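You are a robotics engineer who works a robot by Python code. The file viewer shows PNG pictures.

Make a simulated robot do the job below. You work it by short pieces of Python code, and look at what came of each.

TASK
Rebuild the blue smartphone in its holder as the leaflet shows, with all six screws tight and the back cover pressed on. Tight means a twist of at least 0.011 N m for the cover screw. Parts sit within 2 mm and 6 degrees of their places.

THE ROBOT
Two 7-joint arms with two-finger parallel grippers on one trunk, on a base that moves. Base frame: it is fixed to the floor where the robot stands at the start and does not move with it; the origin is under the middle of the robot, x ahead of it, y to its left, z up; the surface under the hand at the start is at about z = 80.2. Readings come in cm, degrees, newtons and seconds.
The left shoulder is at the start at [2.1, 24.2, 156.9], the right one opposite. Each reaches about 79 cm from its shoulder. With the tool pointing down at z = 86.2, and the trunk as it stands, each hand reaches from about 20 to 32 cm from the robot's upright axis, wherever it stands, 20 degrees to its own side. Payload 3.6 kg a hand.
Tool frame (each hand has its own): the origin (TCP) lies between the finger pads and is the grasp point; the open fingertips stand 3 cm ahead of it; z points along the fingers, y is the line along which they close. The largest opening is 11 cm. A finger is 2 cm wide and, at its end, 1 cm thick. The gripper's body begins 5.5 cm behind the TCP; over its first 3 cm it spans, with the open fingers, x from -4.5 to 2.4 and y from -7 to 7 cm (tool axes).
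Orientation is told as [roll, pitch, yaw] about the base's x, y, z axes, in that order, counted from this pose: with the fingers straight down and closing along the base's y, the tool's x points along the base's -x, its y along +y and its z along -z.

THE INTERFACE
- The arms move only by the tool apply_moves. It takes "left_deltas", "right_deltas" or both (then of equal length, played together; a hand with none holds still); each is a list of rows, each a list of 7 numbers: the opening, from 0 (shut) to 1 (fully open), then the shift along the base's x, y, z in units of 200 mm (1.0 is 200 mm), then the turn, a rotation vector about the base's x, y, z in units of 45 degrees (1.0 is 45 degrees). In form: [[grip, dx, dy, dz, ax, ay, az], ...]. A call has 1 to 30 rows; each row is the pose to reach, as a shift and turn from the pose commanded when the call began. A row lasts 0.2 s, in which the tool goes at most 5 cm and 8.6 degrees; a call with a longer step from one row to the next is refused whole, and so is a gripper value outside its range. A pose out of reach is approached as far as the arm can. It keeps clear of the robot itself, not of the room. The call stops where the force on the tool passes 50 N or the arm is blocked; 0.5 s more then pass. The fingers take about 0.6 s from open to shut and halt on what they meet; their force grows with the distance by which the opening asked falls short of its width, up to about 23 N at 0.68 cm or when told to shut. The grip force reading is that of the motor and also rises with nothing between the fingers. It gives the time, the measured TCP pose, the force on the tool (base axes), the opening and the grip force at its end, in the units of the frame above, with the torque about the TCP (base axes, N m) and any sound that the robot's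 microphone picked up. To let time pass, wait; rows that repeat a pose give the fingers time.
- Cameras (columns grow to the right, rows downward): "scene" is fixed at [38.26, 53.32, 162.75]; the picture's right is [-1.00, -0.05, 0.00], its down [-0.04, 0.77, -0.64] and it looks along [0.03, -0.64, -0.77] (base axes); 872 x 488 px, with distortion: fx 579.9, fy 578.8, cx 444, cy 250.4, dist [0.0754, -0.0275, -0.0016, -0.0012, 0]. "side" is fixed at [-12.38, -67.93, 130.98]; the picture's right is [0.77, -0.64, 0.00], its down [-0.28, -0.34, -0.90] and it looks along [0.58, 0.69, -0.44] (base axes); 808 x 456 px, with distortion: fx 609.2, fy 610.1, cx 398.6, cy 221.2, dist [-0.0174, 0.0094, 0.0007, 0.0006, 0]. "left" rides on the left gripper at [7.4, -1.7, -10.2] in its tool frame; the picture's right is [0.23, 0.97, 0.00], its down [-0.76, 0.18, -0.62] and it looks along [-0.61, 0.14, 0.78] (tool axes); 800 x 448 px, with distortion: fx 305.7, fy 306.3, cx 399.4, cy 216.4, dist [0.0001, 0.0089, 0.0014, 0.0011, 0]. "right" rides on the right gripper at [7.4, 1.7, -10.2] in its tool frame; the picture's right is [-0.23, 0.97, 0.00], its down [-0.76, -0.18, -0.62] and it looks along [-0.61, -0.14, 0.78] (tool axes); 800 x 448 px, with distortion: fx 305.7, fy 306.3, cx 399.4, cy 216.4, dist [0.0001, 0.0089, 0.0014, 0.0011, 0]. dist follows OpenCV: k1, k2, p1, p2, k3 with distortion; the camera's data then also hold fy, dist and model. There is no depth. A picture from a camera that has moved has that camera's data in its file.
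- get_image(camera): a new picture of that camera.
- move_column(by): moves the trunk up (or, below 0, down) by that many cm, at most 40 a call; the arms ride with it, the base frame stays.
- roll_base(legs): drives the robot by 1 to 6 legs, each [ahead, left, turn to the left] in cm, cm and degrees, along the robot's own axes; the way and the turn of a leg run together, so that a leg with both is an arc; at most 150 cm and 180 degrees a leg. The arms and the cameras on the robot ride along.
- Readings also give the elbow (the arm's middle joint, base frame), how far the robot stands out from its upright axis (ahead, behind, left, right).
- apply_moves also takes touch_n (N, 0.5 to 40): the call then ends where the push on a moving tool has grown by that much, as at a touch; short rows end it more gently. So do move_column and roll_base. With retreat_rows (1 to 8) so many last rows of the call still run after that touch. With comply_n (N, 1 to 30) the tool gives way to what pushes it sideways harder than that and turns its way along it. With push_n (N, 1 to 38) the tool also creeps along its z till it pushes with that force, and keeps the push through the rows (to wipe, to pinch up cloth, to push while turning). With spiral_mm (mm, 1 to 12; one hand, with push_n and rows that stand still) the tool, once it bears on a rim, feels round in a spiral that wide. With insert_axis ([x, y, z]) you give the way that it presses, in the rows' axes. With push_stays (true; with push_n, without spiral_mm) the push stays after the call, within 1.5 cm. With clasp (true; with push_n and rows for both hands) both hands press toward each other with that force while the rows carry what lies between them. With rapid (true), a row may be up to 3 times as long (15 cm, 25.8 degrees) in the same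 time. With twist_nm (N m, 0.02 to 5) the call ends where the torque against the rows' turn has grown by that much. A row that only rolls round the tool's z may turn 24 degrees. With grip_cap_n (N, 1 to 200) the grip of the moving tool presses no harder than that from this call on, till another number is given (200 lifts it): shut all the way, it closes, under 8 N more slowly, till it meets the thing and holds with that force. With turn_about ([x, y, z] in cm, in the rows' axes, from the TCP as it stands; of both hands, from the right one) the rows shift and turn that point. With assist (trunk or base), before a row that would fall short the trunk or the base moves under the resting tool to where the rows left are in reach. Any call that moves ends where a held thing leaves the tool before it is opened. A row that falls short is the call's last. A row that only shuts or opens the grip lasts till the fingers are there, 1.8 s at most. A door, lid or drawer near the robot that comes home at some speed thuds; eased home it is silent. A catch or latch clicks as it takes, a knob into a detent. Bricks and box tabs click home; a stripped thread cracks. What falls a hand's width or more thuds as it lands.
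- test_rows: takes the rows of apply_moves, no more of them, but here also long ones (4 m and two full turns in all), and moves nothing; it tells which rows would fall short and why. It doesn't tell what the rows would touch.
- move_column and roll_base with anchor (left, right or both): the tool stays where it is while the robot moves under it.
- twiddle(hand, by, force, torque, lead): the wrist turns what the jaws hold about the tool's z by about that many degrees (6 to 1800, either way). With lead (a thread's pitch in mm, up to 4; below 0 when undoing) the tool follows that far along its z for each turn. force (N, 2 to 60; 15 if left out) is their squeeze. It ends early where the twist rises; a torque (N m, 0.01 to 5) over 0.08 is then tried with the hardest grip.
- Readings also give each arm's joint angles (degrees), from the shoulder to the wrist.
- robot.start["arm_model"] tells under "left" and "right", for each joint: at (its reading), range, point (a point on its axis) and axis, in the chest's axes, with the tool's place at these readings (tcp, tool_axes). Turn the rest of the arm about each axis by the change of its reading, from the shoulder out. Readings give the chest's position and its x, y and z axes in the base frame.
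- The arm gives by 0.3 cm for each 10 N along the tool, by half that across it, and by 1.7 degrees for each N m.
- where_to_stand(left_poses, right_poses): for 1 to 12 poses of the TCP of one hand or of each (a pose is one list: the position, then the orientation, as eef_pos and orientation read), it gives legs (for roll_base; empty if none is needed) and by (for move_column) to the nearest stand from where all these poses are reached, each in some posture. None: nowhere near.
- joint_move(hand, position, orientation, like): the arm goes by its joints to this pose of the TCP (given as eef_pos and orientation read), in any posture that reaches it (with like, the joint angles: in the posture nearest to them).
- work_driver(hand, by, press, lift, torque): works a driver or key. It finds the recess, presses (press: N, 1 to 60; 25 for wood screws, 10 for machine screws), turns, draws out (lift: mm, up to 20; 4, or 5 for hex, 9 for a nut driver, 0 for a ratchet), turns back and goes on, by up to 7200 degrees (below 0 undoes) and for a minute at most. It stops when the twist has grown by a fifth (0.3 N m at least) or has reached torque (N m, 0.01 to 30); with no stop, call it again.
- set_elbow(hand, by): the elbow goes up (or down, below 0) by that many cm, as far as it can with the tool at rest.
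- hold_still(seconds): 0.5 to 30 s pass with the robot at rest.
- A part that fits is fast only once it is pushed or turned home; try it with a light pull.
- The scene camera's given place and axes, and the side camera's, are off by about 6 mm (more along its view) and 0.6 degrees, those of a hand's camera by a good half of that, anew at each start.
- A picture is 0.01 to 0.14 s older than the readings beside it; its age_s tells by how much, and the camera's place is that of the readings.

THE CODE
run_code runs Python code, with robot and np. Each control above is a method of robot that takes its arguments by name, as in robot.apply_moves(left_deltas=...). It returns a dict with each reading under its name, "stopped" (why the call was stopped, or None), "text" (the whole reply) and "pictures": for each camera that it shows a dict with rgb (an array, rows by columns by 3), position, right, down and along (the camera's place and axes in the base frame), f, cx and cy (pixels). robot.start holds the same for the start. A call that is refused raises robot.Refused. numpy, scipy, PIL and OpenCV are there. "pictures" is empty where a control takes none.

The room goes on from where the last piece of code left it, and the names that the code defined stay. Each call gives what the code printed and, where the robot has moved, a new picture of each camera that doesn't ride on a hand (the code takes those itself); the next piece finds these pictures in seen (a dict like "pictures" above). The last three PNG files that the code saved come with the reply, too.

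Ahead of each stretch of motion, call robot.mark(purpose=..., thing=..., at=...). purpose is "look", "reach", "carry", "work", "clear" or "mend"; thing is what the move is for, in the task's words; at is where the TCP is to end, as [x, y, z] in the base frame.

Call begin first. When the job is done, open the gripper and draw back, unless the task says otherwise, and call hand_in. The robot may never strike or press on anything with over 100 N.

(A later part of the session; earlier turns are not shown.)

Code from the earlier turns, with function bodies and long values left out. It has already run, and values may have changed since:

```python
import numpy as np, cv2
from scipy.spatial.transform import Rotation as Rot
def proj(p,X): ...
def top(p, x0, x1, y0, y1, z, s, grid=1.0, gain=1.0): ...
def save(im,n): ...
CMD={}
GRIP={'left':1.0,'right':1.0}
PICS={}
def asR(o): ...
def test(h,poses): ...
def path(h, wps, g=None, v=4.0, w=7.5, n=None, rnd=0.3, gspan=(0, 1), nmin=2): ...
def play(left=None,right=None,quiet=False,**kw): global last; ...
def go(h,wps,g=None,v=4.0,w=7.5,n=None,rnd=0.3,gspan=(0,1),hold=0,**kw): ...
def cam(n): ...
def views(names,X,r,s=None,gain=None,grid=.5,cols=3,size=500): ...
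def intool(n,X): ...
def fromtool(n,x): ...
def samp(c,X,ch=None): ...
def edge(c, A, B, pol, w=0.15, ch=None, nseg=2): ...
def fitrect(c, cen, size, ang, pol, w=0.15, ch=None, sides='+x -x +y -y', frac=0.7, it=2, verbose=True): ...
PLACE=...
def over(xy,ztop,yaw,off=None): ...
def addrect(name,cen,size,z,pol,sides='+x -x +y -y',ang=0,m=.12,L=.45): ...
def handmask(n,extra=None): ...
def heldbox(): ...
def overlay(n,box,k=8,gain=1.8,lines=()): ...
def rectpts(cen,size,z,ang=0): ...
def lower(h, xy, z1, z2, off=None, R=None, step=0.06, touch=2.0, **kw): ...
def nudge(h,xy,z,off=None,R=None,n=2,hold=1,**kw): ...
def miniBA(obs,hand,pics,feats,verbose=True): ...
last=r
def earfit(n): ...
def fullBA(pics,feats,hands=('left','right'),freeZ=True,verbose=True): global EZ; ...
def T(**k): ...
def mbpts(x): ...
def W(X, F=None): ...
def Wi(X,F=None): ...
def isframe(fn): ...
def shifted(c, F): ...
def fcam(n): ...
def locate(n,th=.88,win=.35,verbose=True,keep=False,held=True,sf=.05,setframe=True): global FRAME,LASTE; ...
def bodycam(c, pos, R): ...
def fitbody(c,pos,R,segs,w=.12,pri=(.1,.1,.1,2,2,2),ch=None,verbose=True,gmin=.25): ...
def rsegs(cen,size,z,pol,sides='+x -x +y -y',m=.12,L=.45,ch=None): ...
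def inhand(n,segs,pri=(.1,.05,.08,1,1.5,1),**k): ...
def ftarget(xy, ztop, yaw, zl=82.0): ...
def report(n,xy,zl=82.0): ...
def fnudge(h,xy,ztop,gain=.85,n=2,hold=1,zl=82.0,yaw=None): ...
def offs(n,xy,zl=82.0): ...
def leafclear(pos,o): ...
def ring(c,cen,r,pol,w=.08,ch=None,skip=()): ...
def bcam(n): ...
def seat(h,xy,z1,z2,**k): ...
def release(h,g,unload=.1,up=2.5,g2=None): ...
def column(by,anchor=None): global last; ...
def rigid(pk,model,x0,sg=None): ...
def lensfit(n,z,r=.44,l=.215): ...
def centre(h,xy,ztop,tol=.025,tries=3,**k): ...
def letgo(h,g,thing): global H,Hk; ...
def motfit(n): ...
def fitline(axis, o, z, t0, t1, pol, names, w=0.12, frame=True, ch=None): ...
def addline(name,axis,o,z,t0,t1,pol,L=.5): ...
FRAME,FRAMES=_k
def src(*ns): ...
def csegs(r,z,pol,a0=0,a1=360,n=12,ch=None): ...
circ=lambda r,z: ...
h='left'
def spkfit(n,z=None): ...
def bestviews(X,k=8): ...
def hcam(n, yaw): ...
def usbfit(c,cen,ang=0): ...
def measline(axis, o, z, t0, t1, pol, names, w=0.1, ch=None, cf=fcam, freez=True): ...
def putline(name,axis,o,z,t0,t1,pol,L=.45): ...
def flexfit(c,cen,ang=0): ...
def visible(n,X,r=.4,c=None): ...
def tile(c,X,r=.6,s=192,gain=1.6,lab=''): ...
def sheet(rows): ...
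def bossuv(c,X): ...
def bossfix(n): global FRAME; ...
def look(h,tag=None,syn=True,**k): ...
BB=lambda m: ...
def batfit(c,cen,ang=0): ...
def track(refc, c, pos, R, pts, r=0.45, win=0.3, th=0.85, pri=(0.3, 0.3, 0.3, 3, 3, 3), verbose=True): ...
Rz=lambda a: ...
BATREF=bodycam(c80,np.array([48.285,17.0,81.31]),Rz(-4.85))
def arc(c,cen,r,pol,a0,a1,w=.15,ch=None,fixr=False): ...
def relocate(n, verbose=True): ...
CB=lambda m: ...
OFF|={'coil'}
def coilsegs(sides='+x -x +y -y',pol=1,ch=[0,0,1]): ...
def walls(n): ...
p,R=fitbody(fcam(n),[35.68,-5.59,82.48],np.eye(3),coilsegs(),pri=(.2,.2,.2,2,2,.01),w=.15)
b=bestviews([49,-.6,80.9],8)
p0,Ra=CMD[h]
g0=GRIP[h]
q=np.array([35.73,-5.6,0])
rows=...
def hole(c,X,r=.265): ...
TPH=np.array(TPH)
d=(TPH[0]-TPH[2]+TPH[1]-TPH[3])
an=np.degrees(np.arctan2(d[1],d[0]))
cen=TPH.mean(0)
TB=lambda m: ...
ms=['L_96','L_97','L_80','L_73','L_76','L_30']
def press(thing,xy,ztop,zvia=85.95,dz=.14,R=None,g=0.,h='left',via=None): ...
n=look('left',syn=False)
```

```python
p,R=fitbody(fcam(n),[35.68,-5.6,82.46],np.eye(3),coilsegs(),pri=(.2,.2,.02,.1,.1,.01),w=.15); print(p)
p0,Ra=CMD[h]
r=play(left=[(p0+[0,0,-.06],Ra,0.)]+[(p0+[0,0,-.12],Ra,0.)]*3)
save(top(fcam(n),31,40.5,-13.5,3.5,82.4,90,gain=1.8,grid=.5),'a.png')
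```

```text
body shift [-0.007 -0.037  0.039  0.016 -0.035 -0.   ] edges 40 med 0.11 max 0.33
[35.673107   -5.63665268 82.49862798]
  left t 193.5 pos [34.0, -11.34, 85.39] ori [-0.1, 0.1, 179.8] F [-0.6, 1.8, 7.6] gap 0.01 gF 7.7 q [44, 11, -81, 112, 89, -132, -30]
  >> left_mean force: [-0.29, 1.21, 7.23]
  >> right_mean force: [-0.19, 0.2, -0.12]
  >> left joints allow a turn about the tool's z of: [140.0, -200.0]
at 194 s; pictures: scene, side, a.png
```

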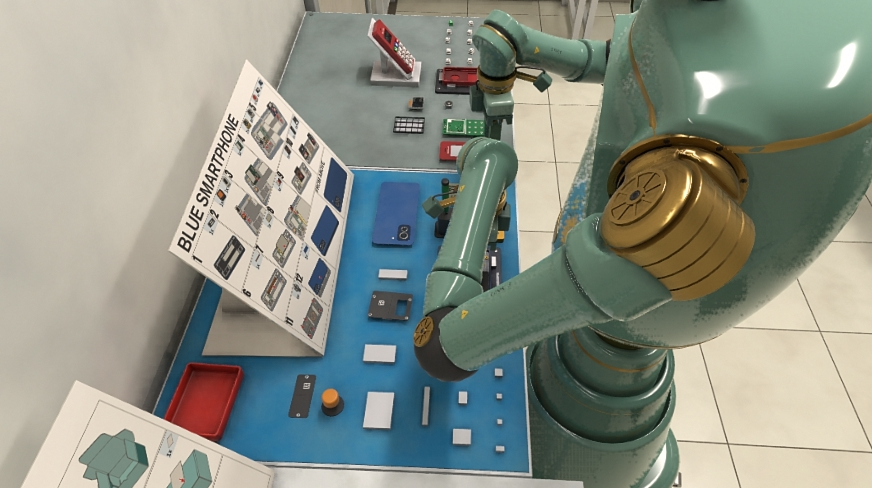

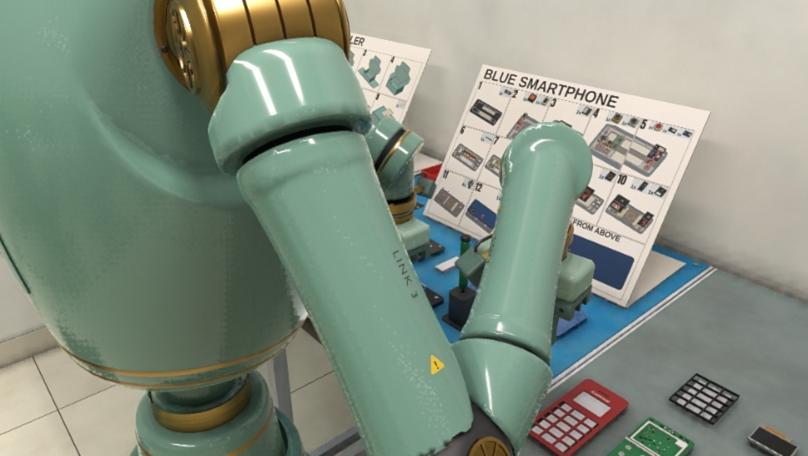

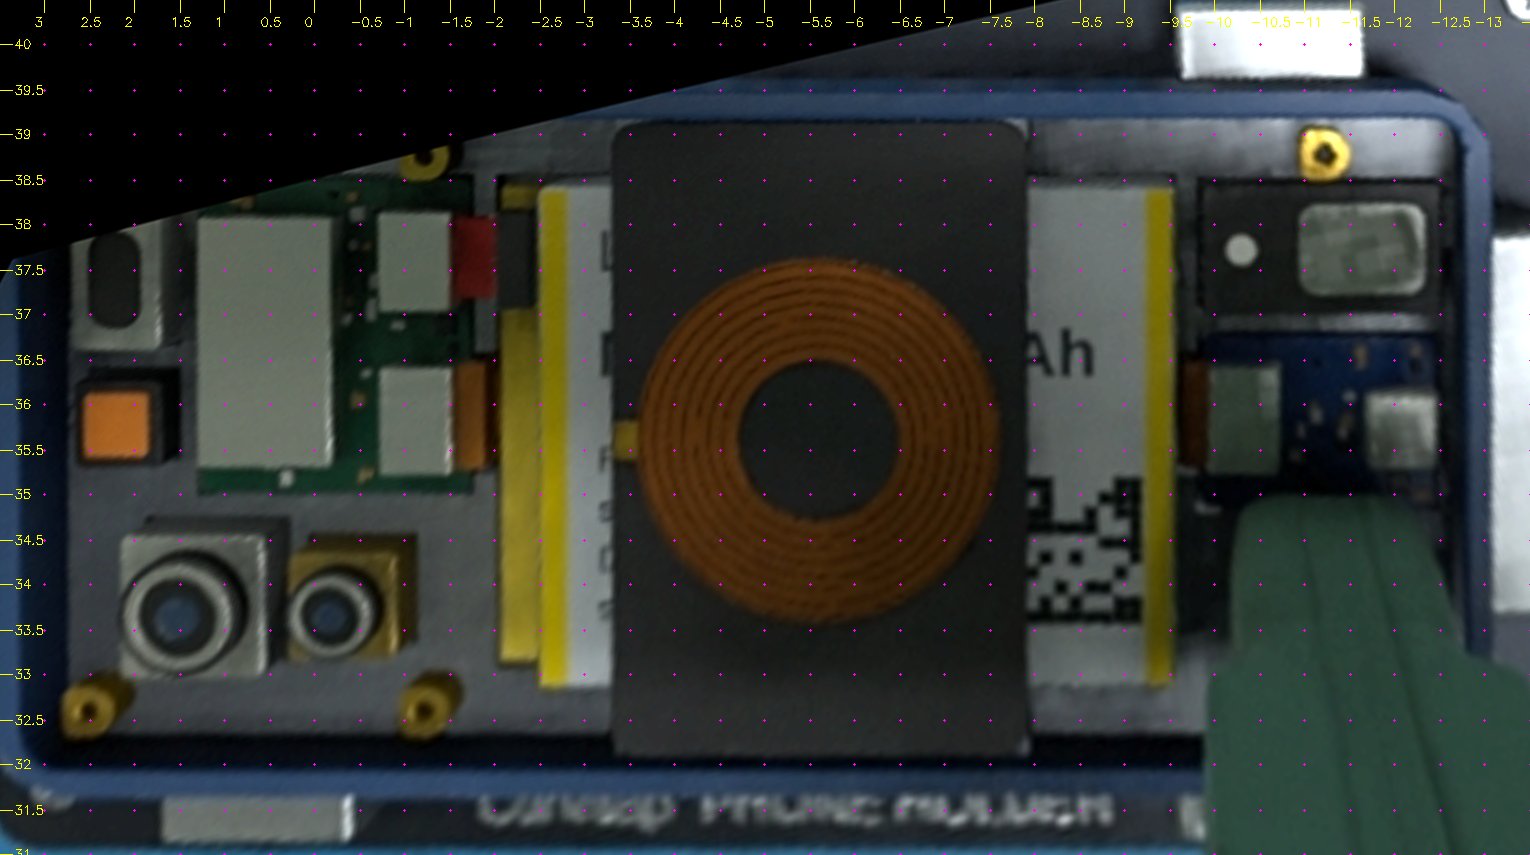

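```python
CMD[h]=(np.array([34.0,-11.25,85.12]),CMD[h][1])
r=press('rear cameras',(33.72,.45),82.58,zvia=86.1,dz=.2)
n=look('left',syn=False)
```

```text
left t 196.2 pos [33.84, 0.34, 85.62] ori [-0.1, 0.2, 179.8] F [0.3, 0.2, 6.6] gap 0.01 gF 7.5 q [39, 32, -79, 131, 86, -128, -35]
  >> left_mean force: [-0.06, 0.67, 6.2]
  >> right_mean force: [0.13, 0.01, 0.13]
  >> left joints allow a turn about the tool's z of: [140.0, -210.0]
  >> heard: snap, snap
L_106 TCP [33.776  0.411 85.601] [-0.13, 0.21, 179.61] read [33.84  0.34 85.62] cmd [33.77  0.44 85.41] feat 12+0 med 0.74 max 2.05 | edges 9 med 0.03 | frame [ 0.05  -0.022  0.    -0.003  0.003 -0.039]
   bosses 3 [-0.032  0.018]
at 196 s; pictures: scene, side
```

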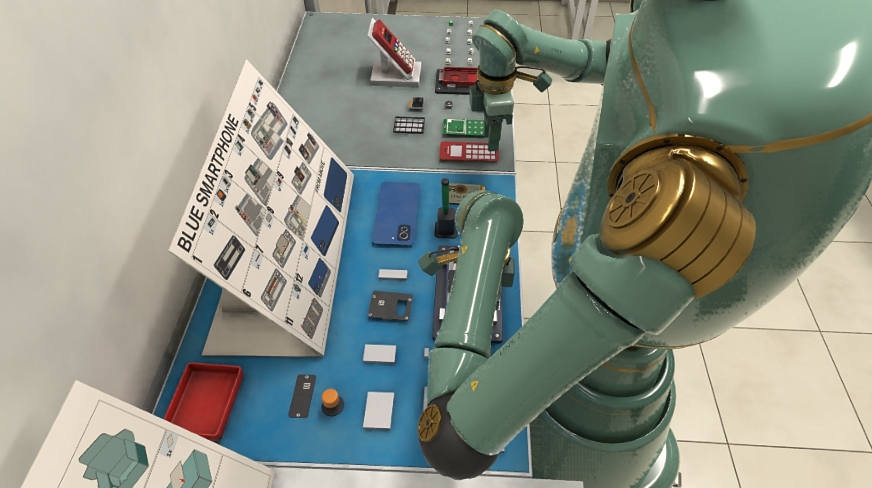

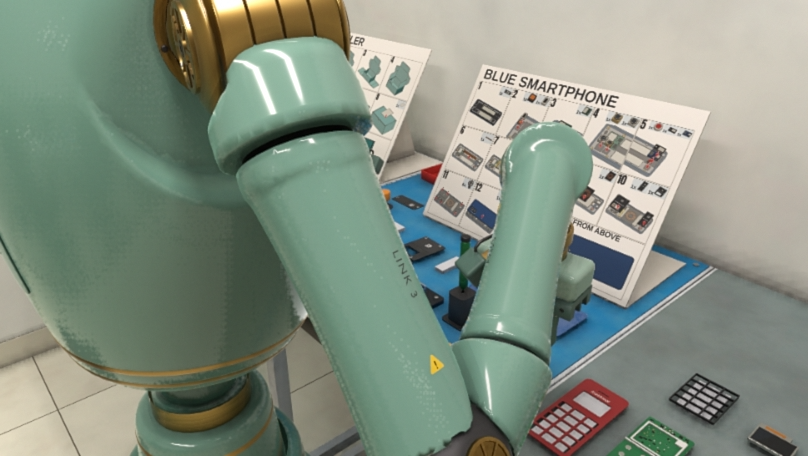

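```python
r=press('front camera and earpiece',(36.42,1.75),82.31,zvia=86.05,dz=.22)
n=look('left',syn=False)
save(top(fcam(n),31,40.5,-4,4,82.31,110,gain=2,grid=.5),'a.png')
```

```text
left t 198.1 pos [36.33, 1.59, 85.29] ori [0.0, 0.2, 179.7] F [0.2, -1.2, 6.2] gap 0.01 gF 7.9 q [40, 36, -75, 129, 85, -124, -42]
  >> left_mean force: [-0.31, -1.64, 6.73]
  >> right_mean force: [0.24, 0.26, -0.21]
  >> left joints allow a turn about the tool's z of: [130.0, -210.0]
L_107 TCP [36.432  1.739 85.33 ] [-0.06, 0.28, 179.69] read [36.33  1.59 85.29] cmd [36.46  1.74 85.12] feat 9+0 med 0.48 max 1.05 | edges 9 med 0.03 | frame [ 0.048 -0.021  0.    -0.004  0.003 -0.049]
   bosses 3 [-0.037  0.023]
at 198 s; pictures: scene, side, a.png
```

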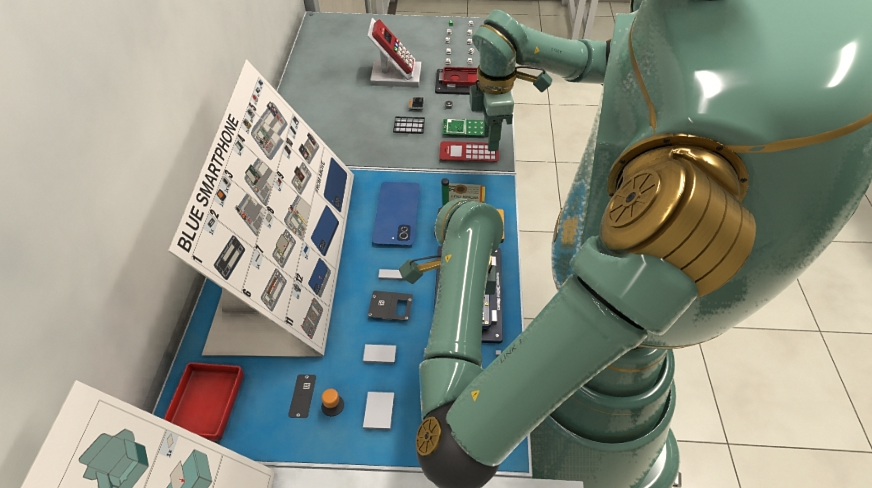

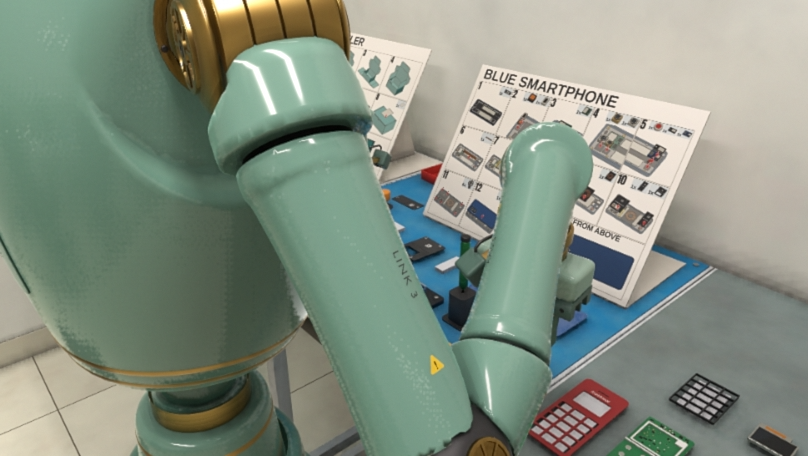

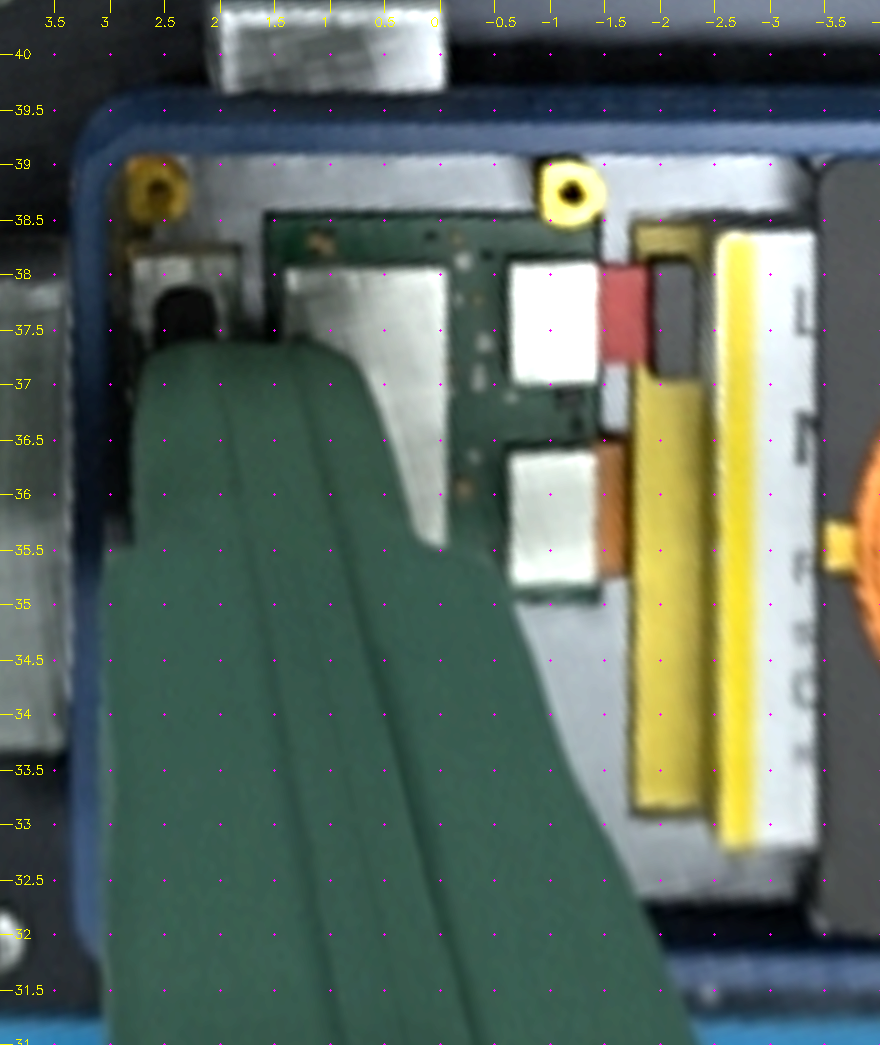

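```python
print([l for l in last['text'].split('\n') if 'left_ft' in l or 'left_force' in l])
for m in ('L_95','L_99','L_102','L_103','L_104','L_105','L_106','L_107'):
    c=fcam(m); out=[]
    for A,B,pol,ch in (([37.0,-9.2,82.41],[38.2,-9.2,82.41],1,[0,0,1]),([37.0,-2.76,82.41],[38.2,-2.76,82.41],-1,[0,0,1]),([38.45,-8.2,82.41],[38.45,-9.1,82.41],-1,None)):
        if visible(m,(np.array(A)+B)/2,.15): P_=edge(c,A,B,pol,.15,ch,1)[0][0]; out.append(round(P_[1] if A[1]==B[1] else P_[0],3))
        else: out.append(None)
    e=[]
    for A,B,pol in (([37.8,-7.9,82.46],[38.4,-7.9,82.46],-1),([37.8,-3.3,82.46],[38.4,-3.3,82.46],1)):
        e.append(round(edge(c,A,B,pol,.15,None,1)[0][0][1],3))
    print(m,'battery',out,'coil',e)
```

```text
['left_force: [0.2, -1.2, 6.2]', 'left_ft_torque: [-0.05, 0.04, -0.02]']
L_95 battery [np.float64(-9.16), None, np.float64(38.431)] coil [np.float64(-7.8), np.float64(-3.441)]
L_99 battery [np.float64(-9.134), np.float64(-2.711), np.float64(38.429)] coil [np.float64(-8.059), np.float64(-3.3)]
L_102 battery [np.float64(-9.127), np.float64(-2.705), np.float64(38.445)] coil [np.float64(-7.938), np.float64(-3.282)]
L_103 battery [np.float64(-9.199), np.float64(-2.782), np.float64(38.443)] coil [np.float64(-7.879), np.float64(-3.3)]
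L_104 battery [np.float64(-9.204), np.float64(-2.784), np.float64(38.443)] coil [np.float64(-7.901), np.float64(-3.319)]
L_105 battery [np.float64(-9.245), np.float64(-2.8), np.float64(38.42)] coil [np.float64(-7.933), np.float64(-3.327)]
L_106 battery [np.float64(-9.227), np.float64(-2.797), np.float64(38.433)] coil [np.float64(-7.933), np.float64(-3.324)]
L_107 battery [np.float64(-9.239), np.float64(-2.807), np.float64(38.434)] coil [np.float64(-7.947), np.float64(-3.329)]
at 198 s; pictures: none, as the robot has not moved
```

```python
CMD[h]=(np.array([36.43,1.74,85.13]),CMD[h][1])
r=press('earpiece',(37.35,1.75),82.31,zvia=85.6,dz=.18); print([l for l in last['text'].split('\n') if 'left_ft' in l])
n=look('left',syn=False)
r=press('main board',(36.75,.615),82.17,zvia=85.6,dz=.18); print([l for l in last['text'].split('\n') if 'left_ft' in l])
n=look('left',syn=False)
```

```text
left t 199.8 pos [37.34, 1.7, 85.3] ori [-0.2, 0.4, 179.7] F [1.0, 2.1, 7.6] gap 0.01 gF 7.5 q [39, 36, -74, 128, 86, -124, -44]
  >> left_mean force: [1.06, 1.17, 6.88]
  >> right_mean force: [-0.29, -0.06, -0.09]
  >> left joints allow a turn about the tool's z of: [130.0, -220.0]
['left_ft_torque: [0.04, 0.03, -0.03]']
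L_108 TCP [37.433  1.786 85.332] [-0.22, 0.44, 179.68] read [37.34  1.7  85.3 ] cmd [37.39  1.75 85.16] feat 10+0 med 0.56 max 1.38 | edges 3 med 0.04
  left t 201.5 pos [36.82, 0.51, 85.34] ori [-0.1, 0.2, 179.7] F [-0.4, 0.4, 9.4] gap 0.01 gF 8.0 q [40, 33, -75, 127, 86, -125, -42]
  >> left_mean force: [-0.18, 1.84, 9.65]
  >> right_mean force: [-0.49, -0.37, -0.15]
  >> left joints allow a turn about the tool's z of: [130.0, -210.0]
['left_ft_torque: [0.04, 0.03, 0.02]']
L_109 TCP [36.844  0.565 85.308] [-0.12, 0.27, 179.68] read [36.82  0.51 85.34] cmd [36.79  0.61 85.02] feat 11+0 med 0.55 max 2.16 | edges 9 med 0.03 | frame [ 0.045 -0.021  0.    -0.004  0.005 -0.042]
   bosses 3 [-0.033  0.027]
at 202 s; pictures: scene, side
```

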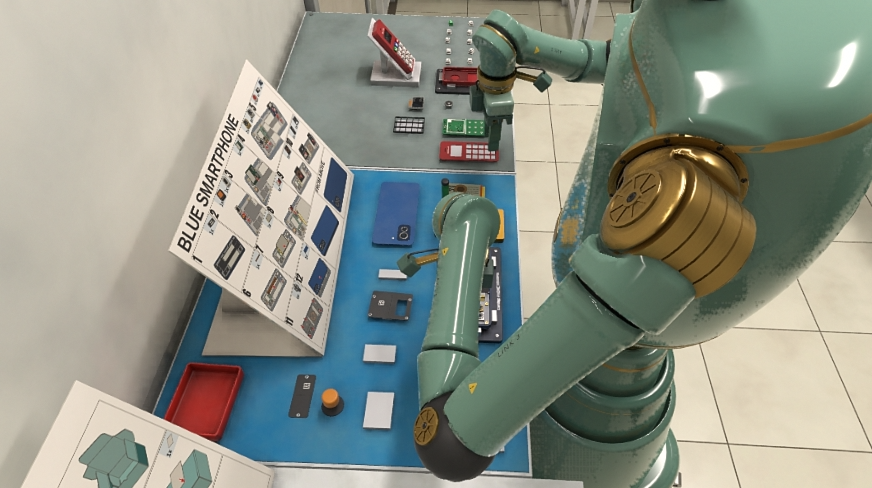

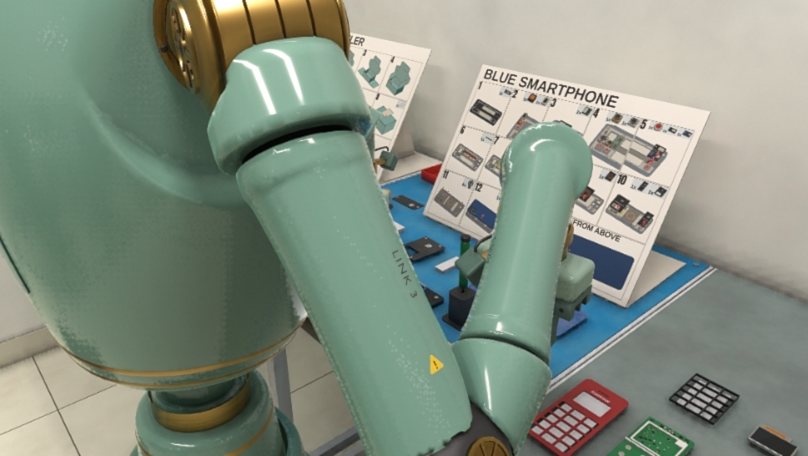

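```python
CMD[h]=(np.array([36.83,.58,85.03]),CMD[h][1])
r=press('new battery',(35.66,-9.2),82.41,zvia=86.1,dz=.2); print([l for l in last['text'].split('\n') if 'left_ft' in l])
n=look('left',syn=False)
r=press('speaker',(37.3,-11.15),82.31,zvia=85.8,dz=.18); print([l for l in last['text'].split('\n') if 'left_ft' in l])
n=look('left',syn=False)
```

```text
left t 204.0 pos [35.67, -9.33, 85.45] ori [0.0, 0.2, 179.7] F [0.6, -0.5, 7.7] gap 0.01 gF 7.9 q [45, 15, -80, 114, 89, -130, -33]
  >> left_mean force: [-0.66, -1.26, 7.15]
  >> right_mean force: [-0.01, 0.01, 0.14]
  >> left joints allow a turn about the tool's z of: [130.0, -200.0]
['left_ft_torque: [-0.03, 0.06, -0.01]']
L_110 TCP [35.67  -9.211 85.444] [-0.05, 0.2, 179.68] read [35.67 -9.33 85.45] cmd [35.69 -9.2  85.24] feat 5+0 med 0.74 max 1.26 | edges 12 med 0.03 | frame [ 0.052 -0.015 -0.    -0.003 -0.003 -0.051]
   bosses 3 [-0.024  0.003]
  left t 205.9 pos [37.47, -11.33, 85.3] ori [0.0, 0.4, 179.7] F [0.3, -1.3, 6.9] gap 0.01 gF 8.3 q [46, 12, -77, 108, 88, -129, -36]
  >> left_mean force: [1.17, -0.15, 6.36]
  >> right_mean force: [-0.01, 0.24, -0.12]
  >> left joints allow a turn about the tool's z of: [130.0, -210.0]
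['left_ft_torque: [-0.02, 0.01, 0.0]']
L_111 TCP [ 37.34  -11.171  85.329] [-0.06, 0.35, 179.69] read [ 37.47 -11.33  85.3 ] cmd [ 37.33 -11.16  85.16] feat 4+0 med 0.82 max 3.38 | edges 12 med 0.04 | frame [ 0.035 -0.024  0.     0.     0.005 -0.01 ]
   bosses 2 [-0.028 -0.016]
at 206 s; pictures: scene, side
```

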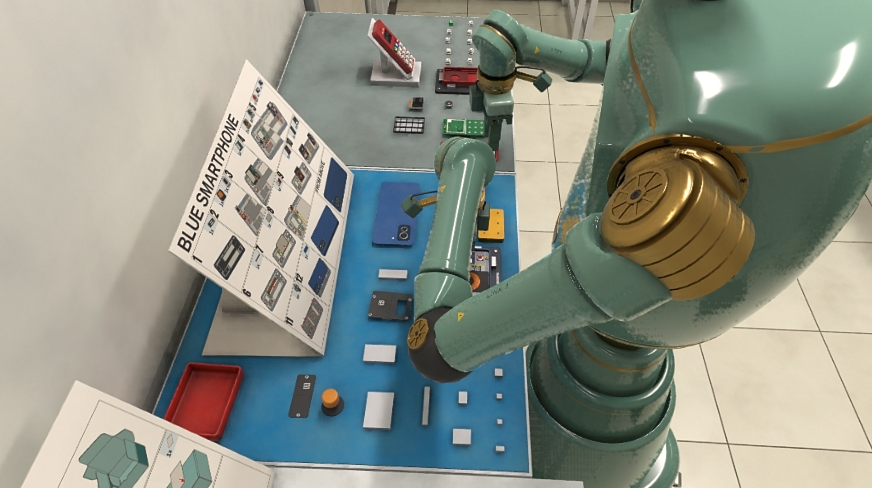

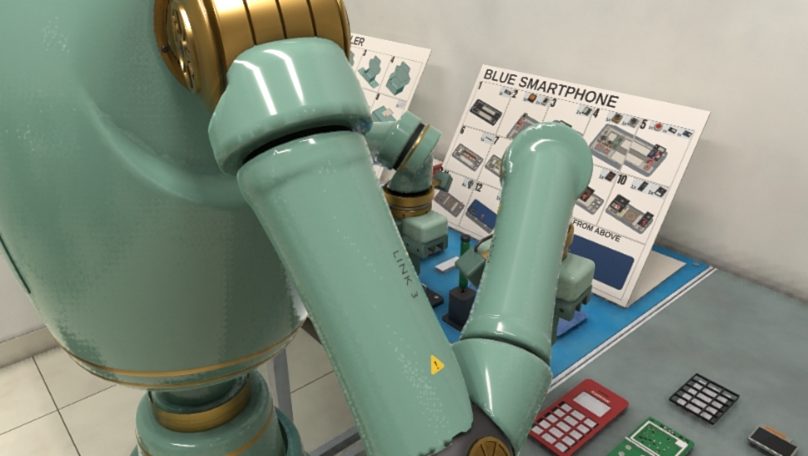

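```python
TPC=cen.copy() if False else TPH.mean(0); TPA=-3.78
gc=TPC+Rz(TPA)@[0,-.38,0]; print(gc)
CMD[h]=(np.array([37.33,-11.16,85.15]),CMD[h][1])
wps=[([37.6,-10.9,87.8],-180),([48.4,-1.4,86.8],-183.6),([gc[0],gc[1],84.55],-183.78)]
t_=test('left',wps+[([gc[0],gc[1],83.7],-183.8)]); print(t_)
if t_.startswith('every'):
    robot.mark(purpose='reach',thing='top cover plate',at=[gc[0],gc[1],83.82])
    r=go('left',wps,g=.58,gspan=(.25,.7),hold=1)
    n=look('left')
    save(np.clip(PICS[n]['rgb']*1.5,0,255).astype(np.uint8),'b.png')
    save(views([n],[48.9,-1,80.93],4.2,size=900,cols=1,grid=.5),'a.png')
    TPM=np.array([[3.1,1.875,0],[3.1,-1.875,0],[-3.1,1.875,0],[-3.1,-1.875,0]])
    def holesfit(c,pos,R,M,pri=(.3,.3,.3,2,2,2),verbose=True):
        segs=[]
        for X in M: segs+=[(A+X,B+X,pol) for A,B,pol in csegs(.265,0,-1,n=8)]
        p,R=fitbody(c,pos,R,segs,pri=pri,w=.13,verbose=verbose)
        if verbose: print('  plate',p.round(3),Rot.from_matrix(R).as_euler('xyz',degrees=True).round(2))
        return p,R
    p,R=holesfit(cam(n),TPC,Rz(TPA),TPM)
```

```text
[48.86495276 -1.06139939 80.93591504]
every row is in reach
  left t 208.1 pos [48.99, -1.04, 84.45] ori [0.1, 0.2, 176.5] F [-0.4, -0.3, 0.5] gap 6.41 gF 0.1 q [43, 28, -62, 105, 87, -121, -68]
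  >> left joints allow a turn about the tool's z of: [100.0, -240.0]
L_112 TCP [48.843 -0.946 84.407] [0.1, 0.26, 176.45] read [48.99 -1.04 84.45] cmd [48.86 -1.06 84.55] feat 5+0 med 0.19 max 0.40
body shift [-0.017  0.005 -0.015  0.025  0.115  0.003] edges 32 med 0.10 max 0.33
  plate [48.873 -0.676 80.921] [ 0.02  0.12 -3.78]
at 208 s; pictures: scene, side, b.png, a.png
```

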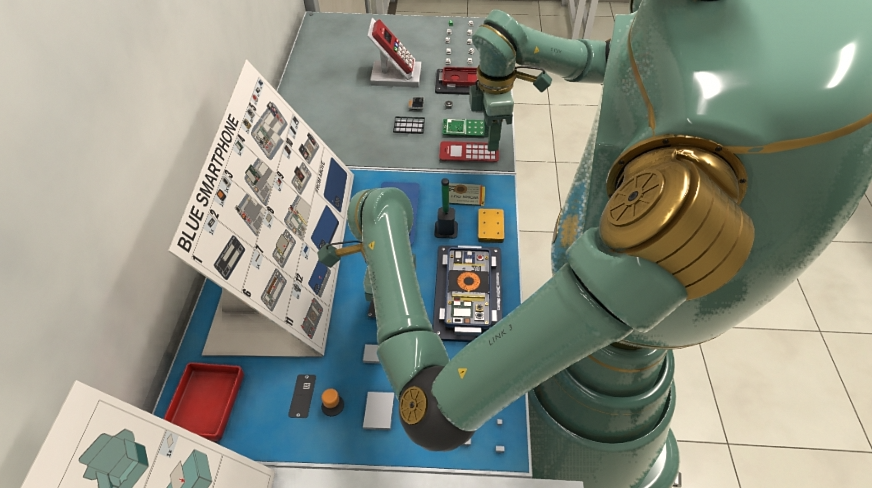

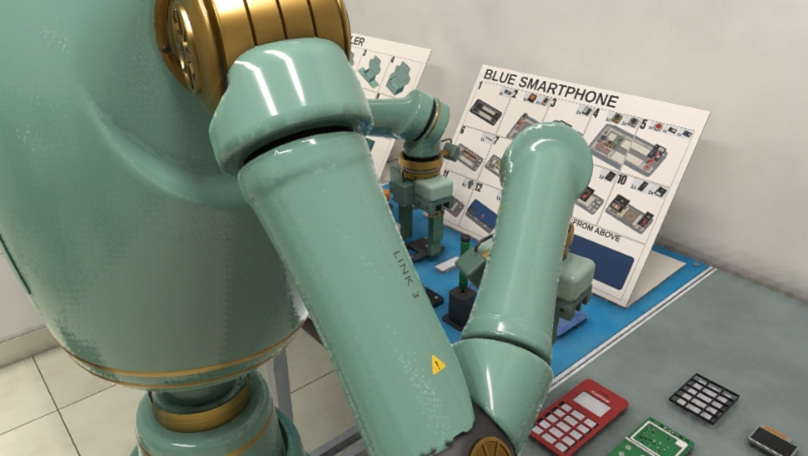

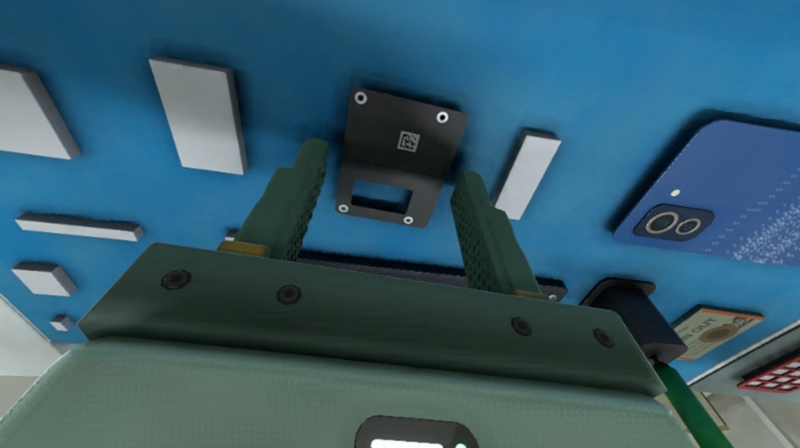

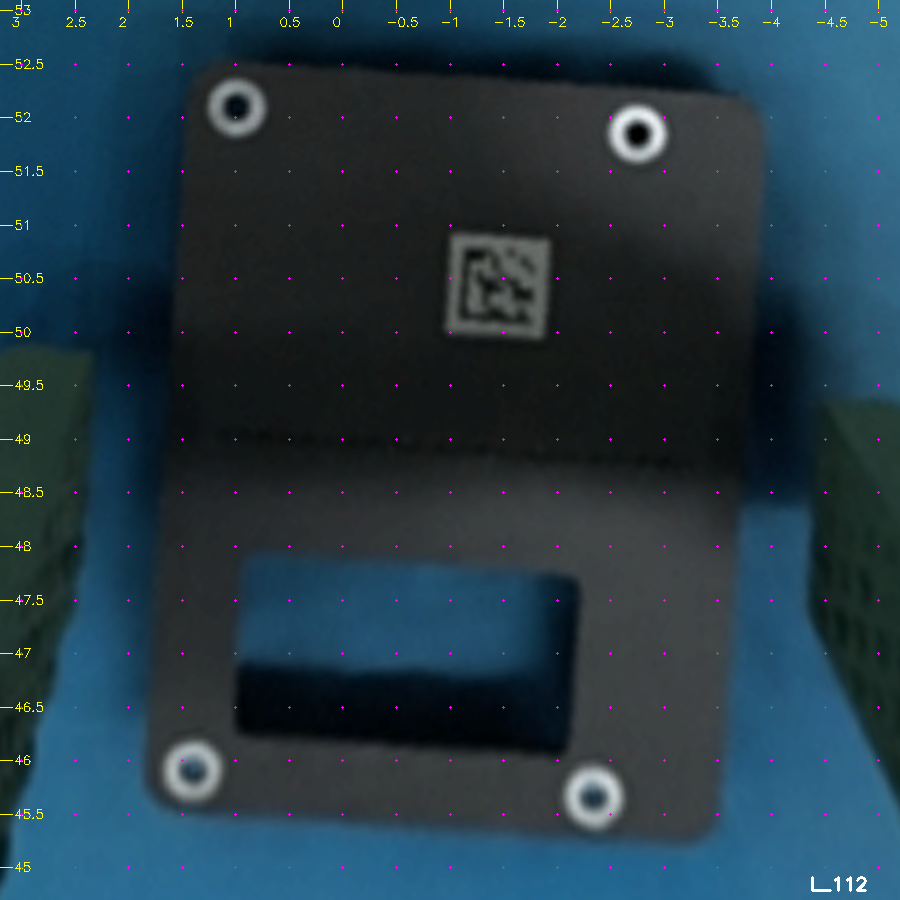

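```python
r=go('left',[([48.85,-1.03,83.83],[.03,.1,-183.72])],n=3,hold=1)
n=look('left'); p,R=holesfit(cam(n),TPC,Rz(TPA),TPM)
```

```text
left t 208.9 pos [48.84, -1.17, 84.0] ori [0.1, 0.3, 176.0] F [-0.5, -0.4, -0.1] gap 6.41 gF 0.1 q [43, 28, -62, 104, 86, -120, -69]
  >> left joints allow a turn about the tool's z of: [100.0, -240.0]
L_113 TCP [48.811 -1.07  83.916] [0.09, 0.24, 175.92] read [48.84 -1.17 84.  ] cmd [48.85 -1.03 83.83] feat 6+0 med 0.55 max 0.92
body shift [ 0.004  0.004  0.01   0.115  0.095 -0.029] edges 32 med 0.08 max 0.30
  plate [48.894 -0.678 80.946] [ 0.12  0.09 -3.81]
at 209 s; pictures: scene, side
```

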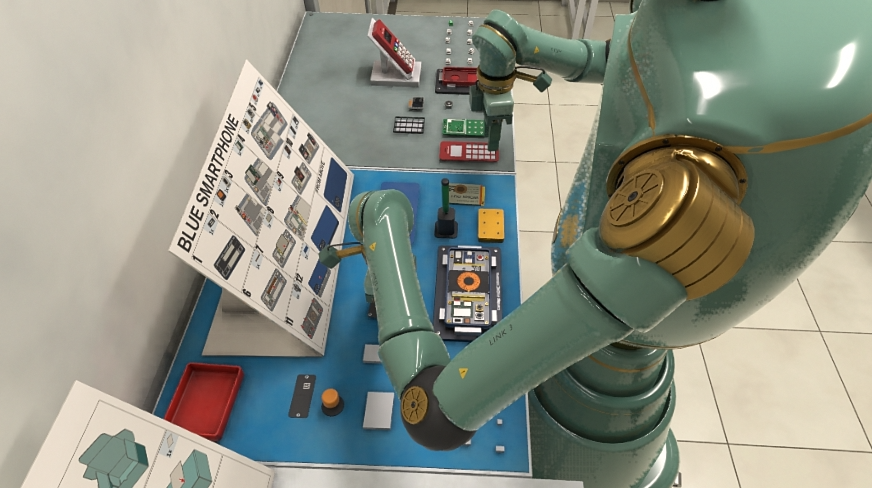

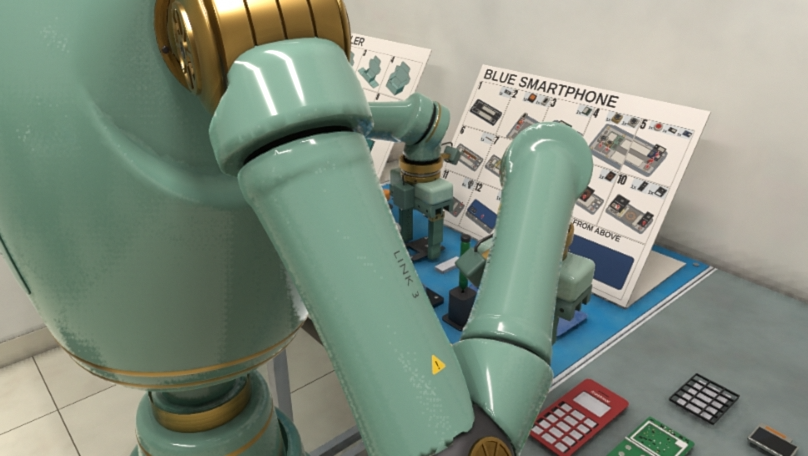

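```python
pg=CMD[h][0]+[.03,0,-.065]; Rg=Rz(.2)@CMD[h][1]
r=play(left=[(pg,Rg,GRIP[h]),(pg,Rg,0.0),(pg,Rg,0.0),(pg,Rg,0.0)],grip_cap_n=8)
OFF|={'tp1','tp2','tp3','tp4','tpq'}
n=look('left')
p,R=holesfit(hcam(n,-180),[0,.38,-2.9],np.eye(3),TPM)
save(top(hcam(n,-180),-4.2,4.2,-4.2,4.2,p[2],110,grid=.5,gain=2),'a.png')
```

```text
left t 210.6 pos [48.98, -1.18, 83.81] ori [0.1, -0.2, 176.0] F [-0.4, 0.5, -0.2] gap 5.38 gF 6.8 q [43, 27, -62, 104, 86, -120, -69]
  >> left_mean force: [0.03, -0.05, -0.06]
  >> right_mean force: [0.47, -0.21, 0.31]
  >> left joints allow a turn about the tool's z of: [100.0, -240.0]
L_114 TCP [48.95  -1.132 83.809] [0.06, -0.21, 175.95] read [48.98 -1.18 83.81] cmd [48.84 -1.07 83.85] feat 1+0 med 0.16 max 0.16
body shift [-0.088 -0.024  0.027  0.159 -0.115 -0.012] edges 32 med 0.08 max 0.41
  plate [-0.088  0.356 -2.873] [ 0.16 -0.12 -0.01]
at 211 s; pictures: scene, side, a.png
```

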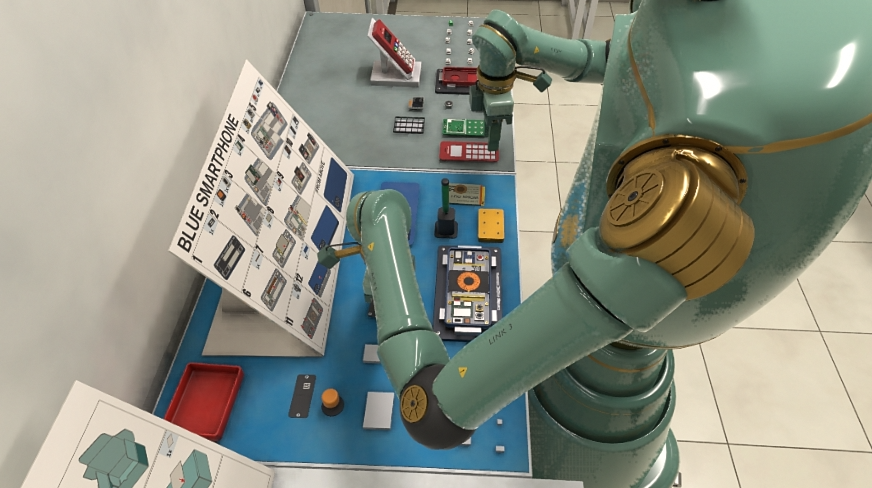

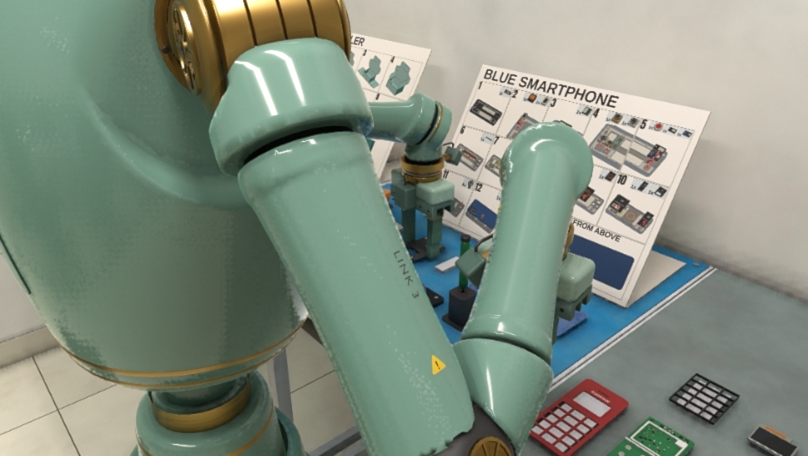

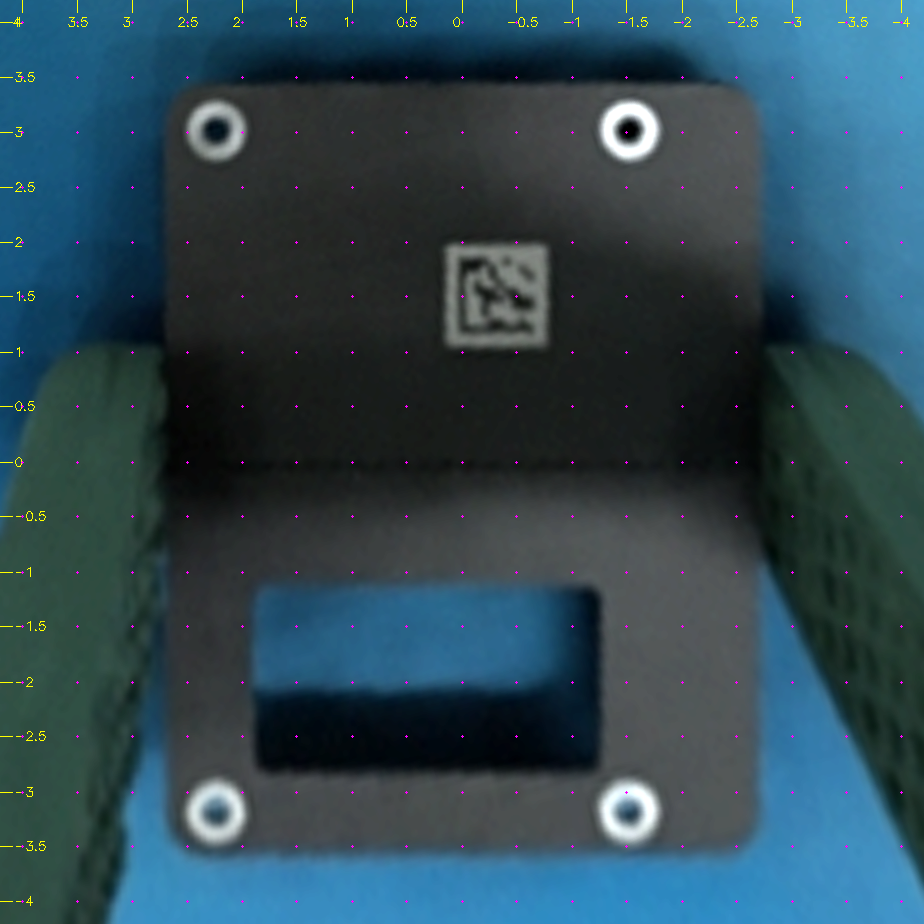

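```python
H=dict(hand='left',top=np.array([-.088,-.356,2.873]),h=.1,size=(7.05,6.0))
PLACE['tp']=(35.668,.68); xy=PLACE['tp']; FRAME[:2]=(.04,-.005)
tp=ftarget(xy,83.1,-180); print(tp[0])
p0=CMD['left'][0]
wps=[(p0+[-.2,0,3.9],CMD[h][1]),(tp[0]+[.5,0,1.5],tp[1]),(tp[0],tp[1])]
t_=test('left',wps); print(t_)
if t_.startswith('every'):
    robot.mark(purpose='carry',thing='top cover plate',at=[35.8,.32,85.66])
    r=go('left',wps,hold=1)
    n=look('left'); report(n,xy); walls(n)
    p,R=holesfit(hcam(n,-180),[-.088,.356,-2.873],np.eye(3),TPM)
    save(np.clip(PICS[n]['rgb']*1.8,0,255).astype(np.uint8),'b.png')
    save(top(fcam(n),31,40.5,-6,4.5,82.6,110,gain=1.8,grid=.5),'a.png')
```

```text
[35.79717117  0.31896426 85.973128  ]
every row is in reach
  left t 212.6 pos [35.73, 0.35, 85.92] ori [-0.4, 0.3, -179.8] F [0.6, -0.9, 0.0] gap 5.38 gF 6.8 q [39, 32, -75, 129, 88, -130, -37]
  >> left joints allow a turn about the tool's z of: [130.0, -210.0]
L_115 TCP [35.753  0.41  86.001] [-0.39, 0.28, -179.8] read [35.73  0.35 85.92] cmd [35.8   0.32 85.97] feat 9+0 med 0.66 max 1.75 | edges 7 med 0.03 | frame [ 0.05  -0.007 -0.     0.001 -0.002  0.023]
   bosses 2 [-0.04   0.026]
part top (frame) [35.63  0.77 83.13] off [-0.038  0.09 ] ori (frame) [  -0.39    0.28 -179.82]
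   walls [39.218 32.11 ] mid 35.664
body shift [ 0.001  0.001  0.     0.16  -0.137  0.002] edges 32 med 0.08 max 0.42
  plate [-0.087  0.357 -2.873] [ 0.16 -0.14  0.  ]
at 213 s; pictures: scene, side, b.png, a.png
```

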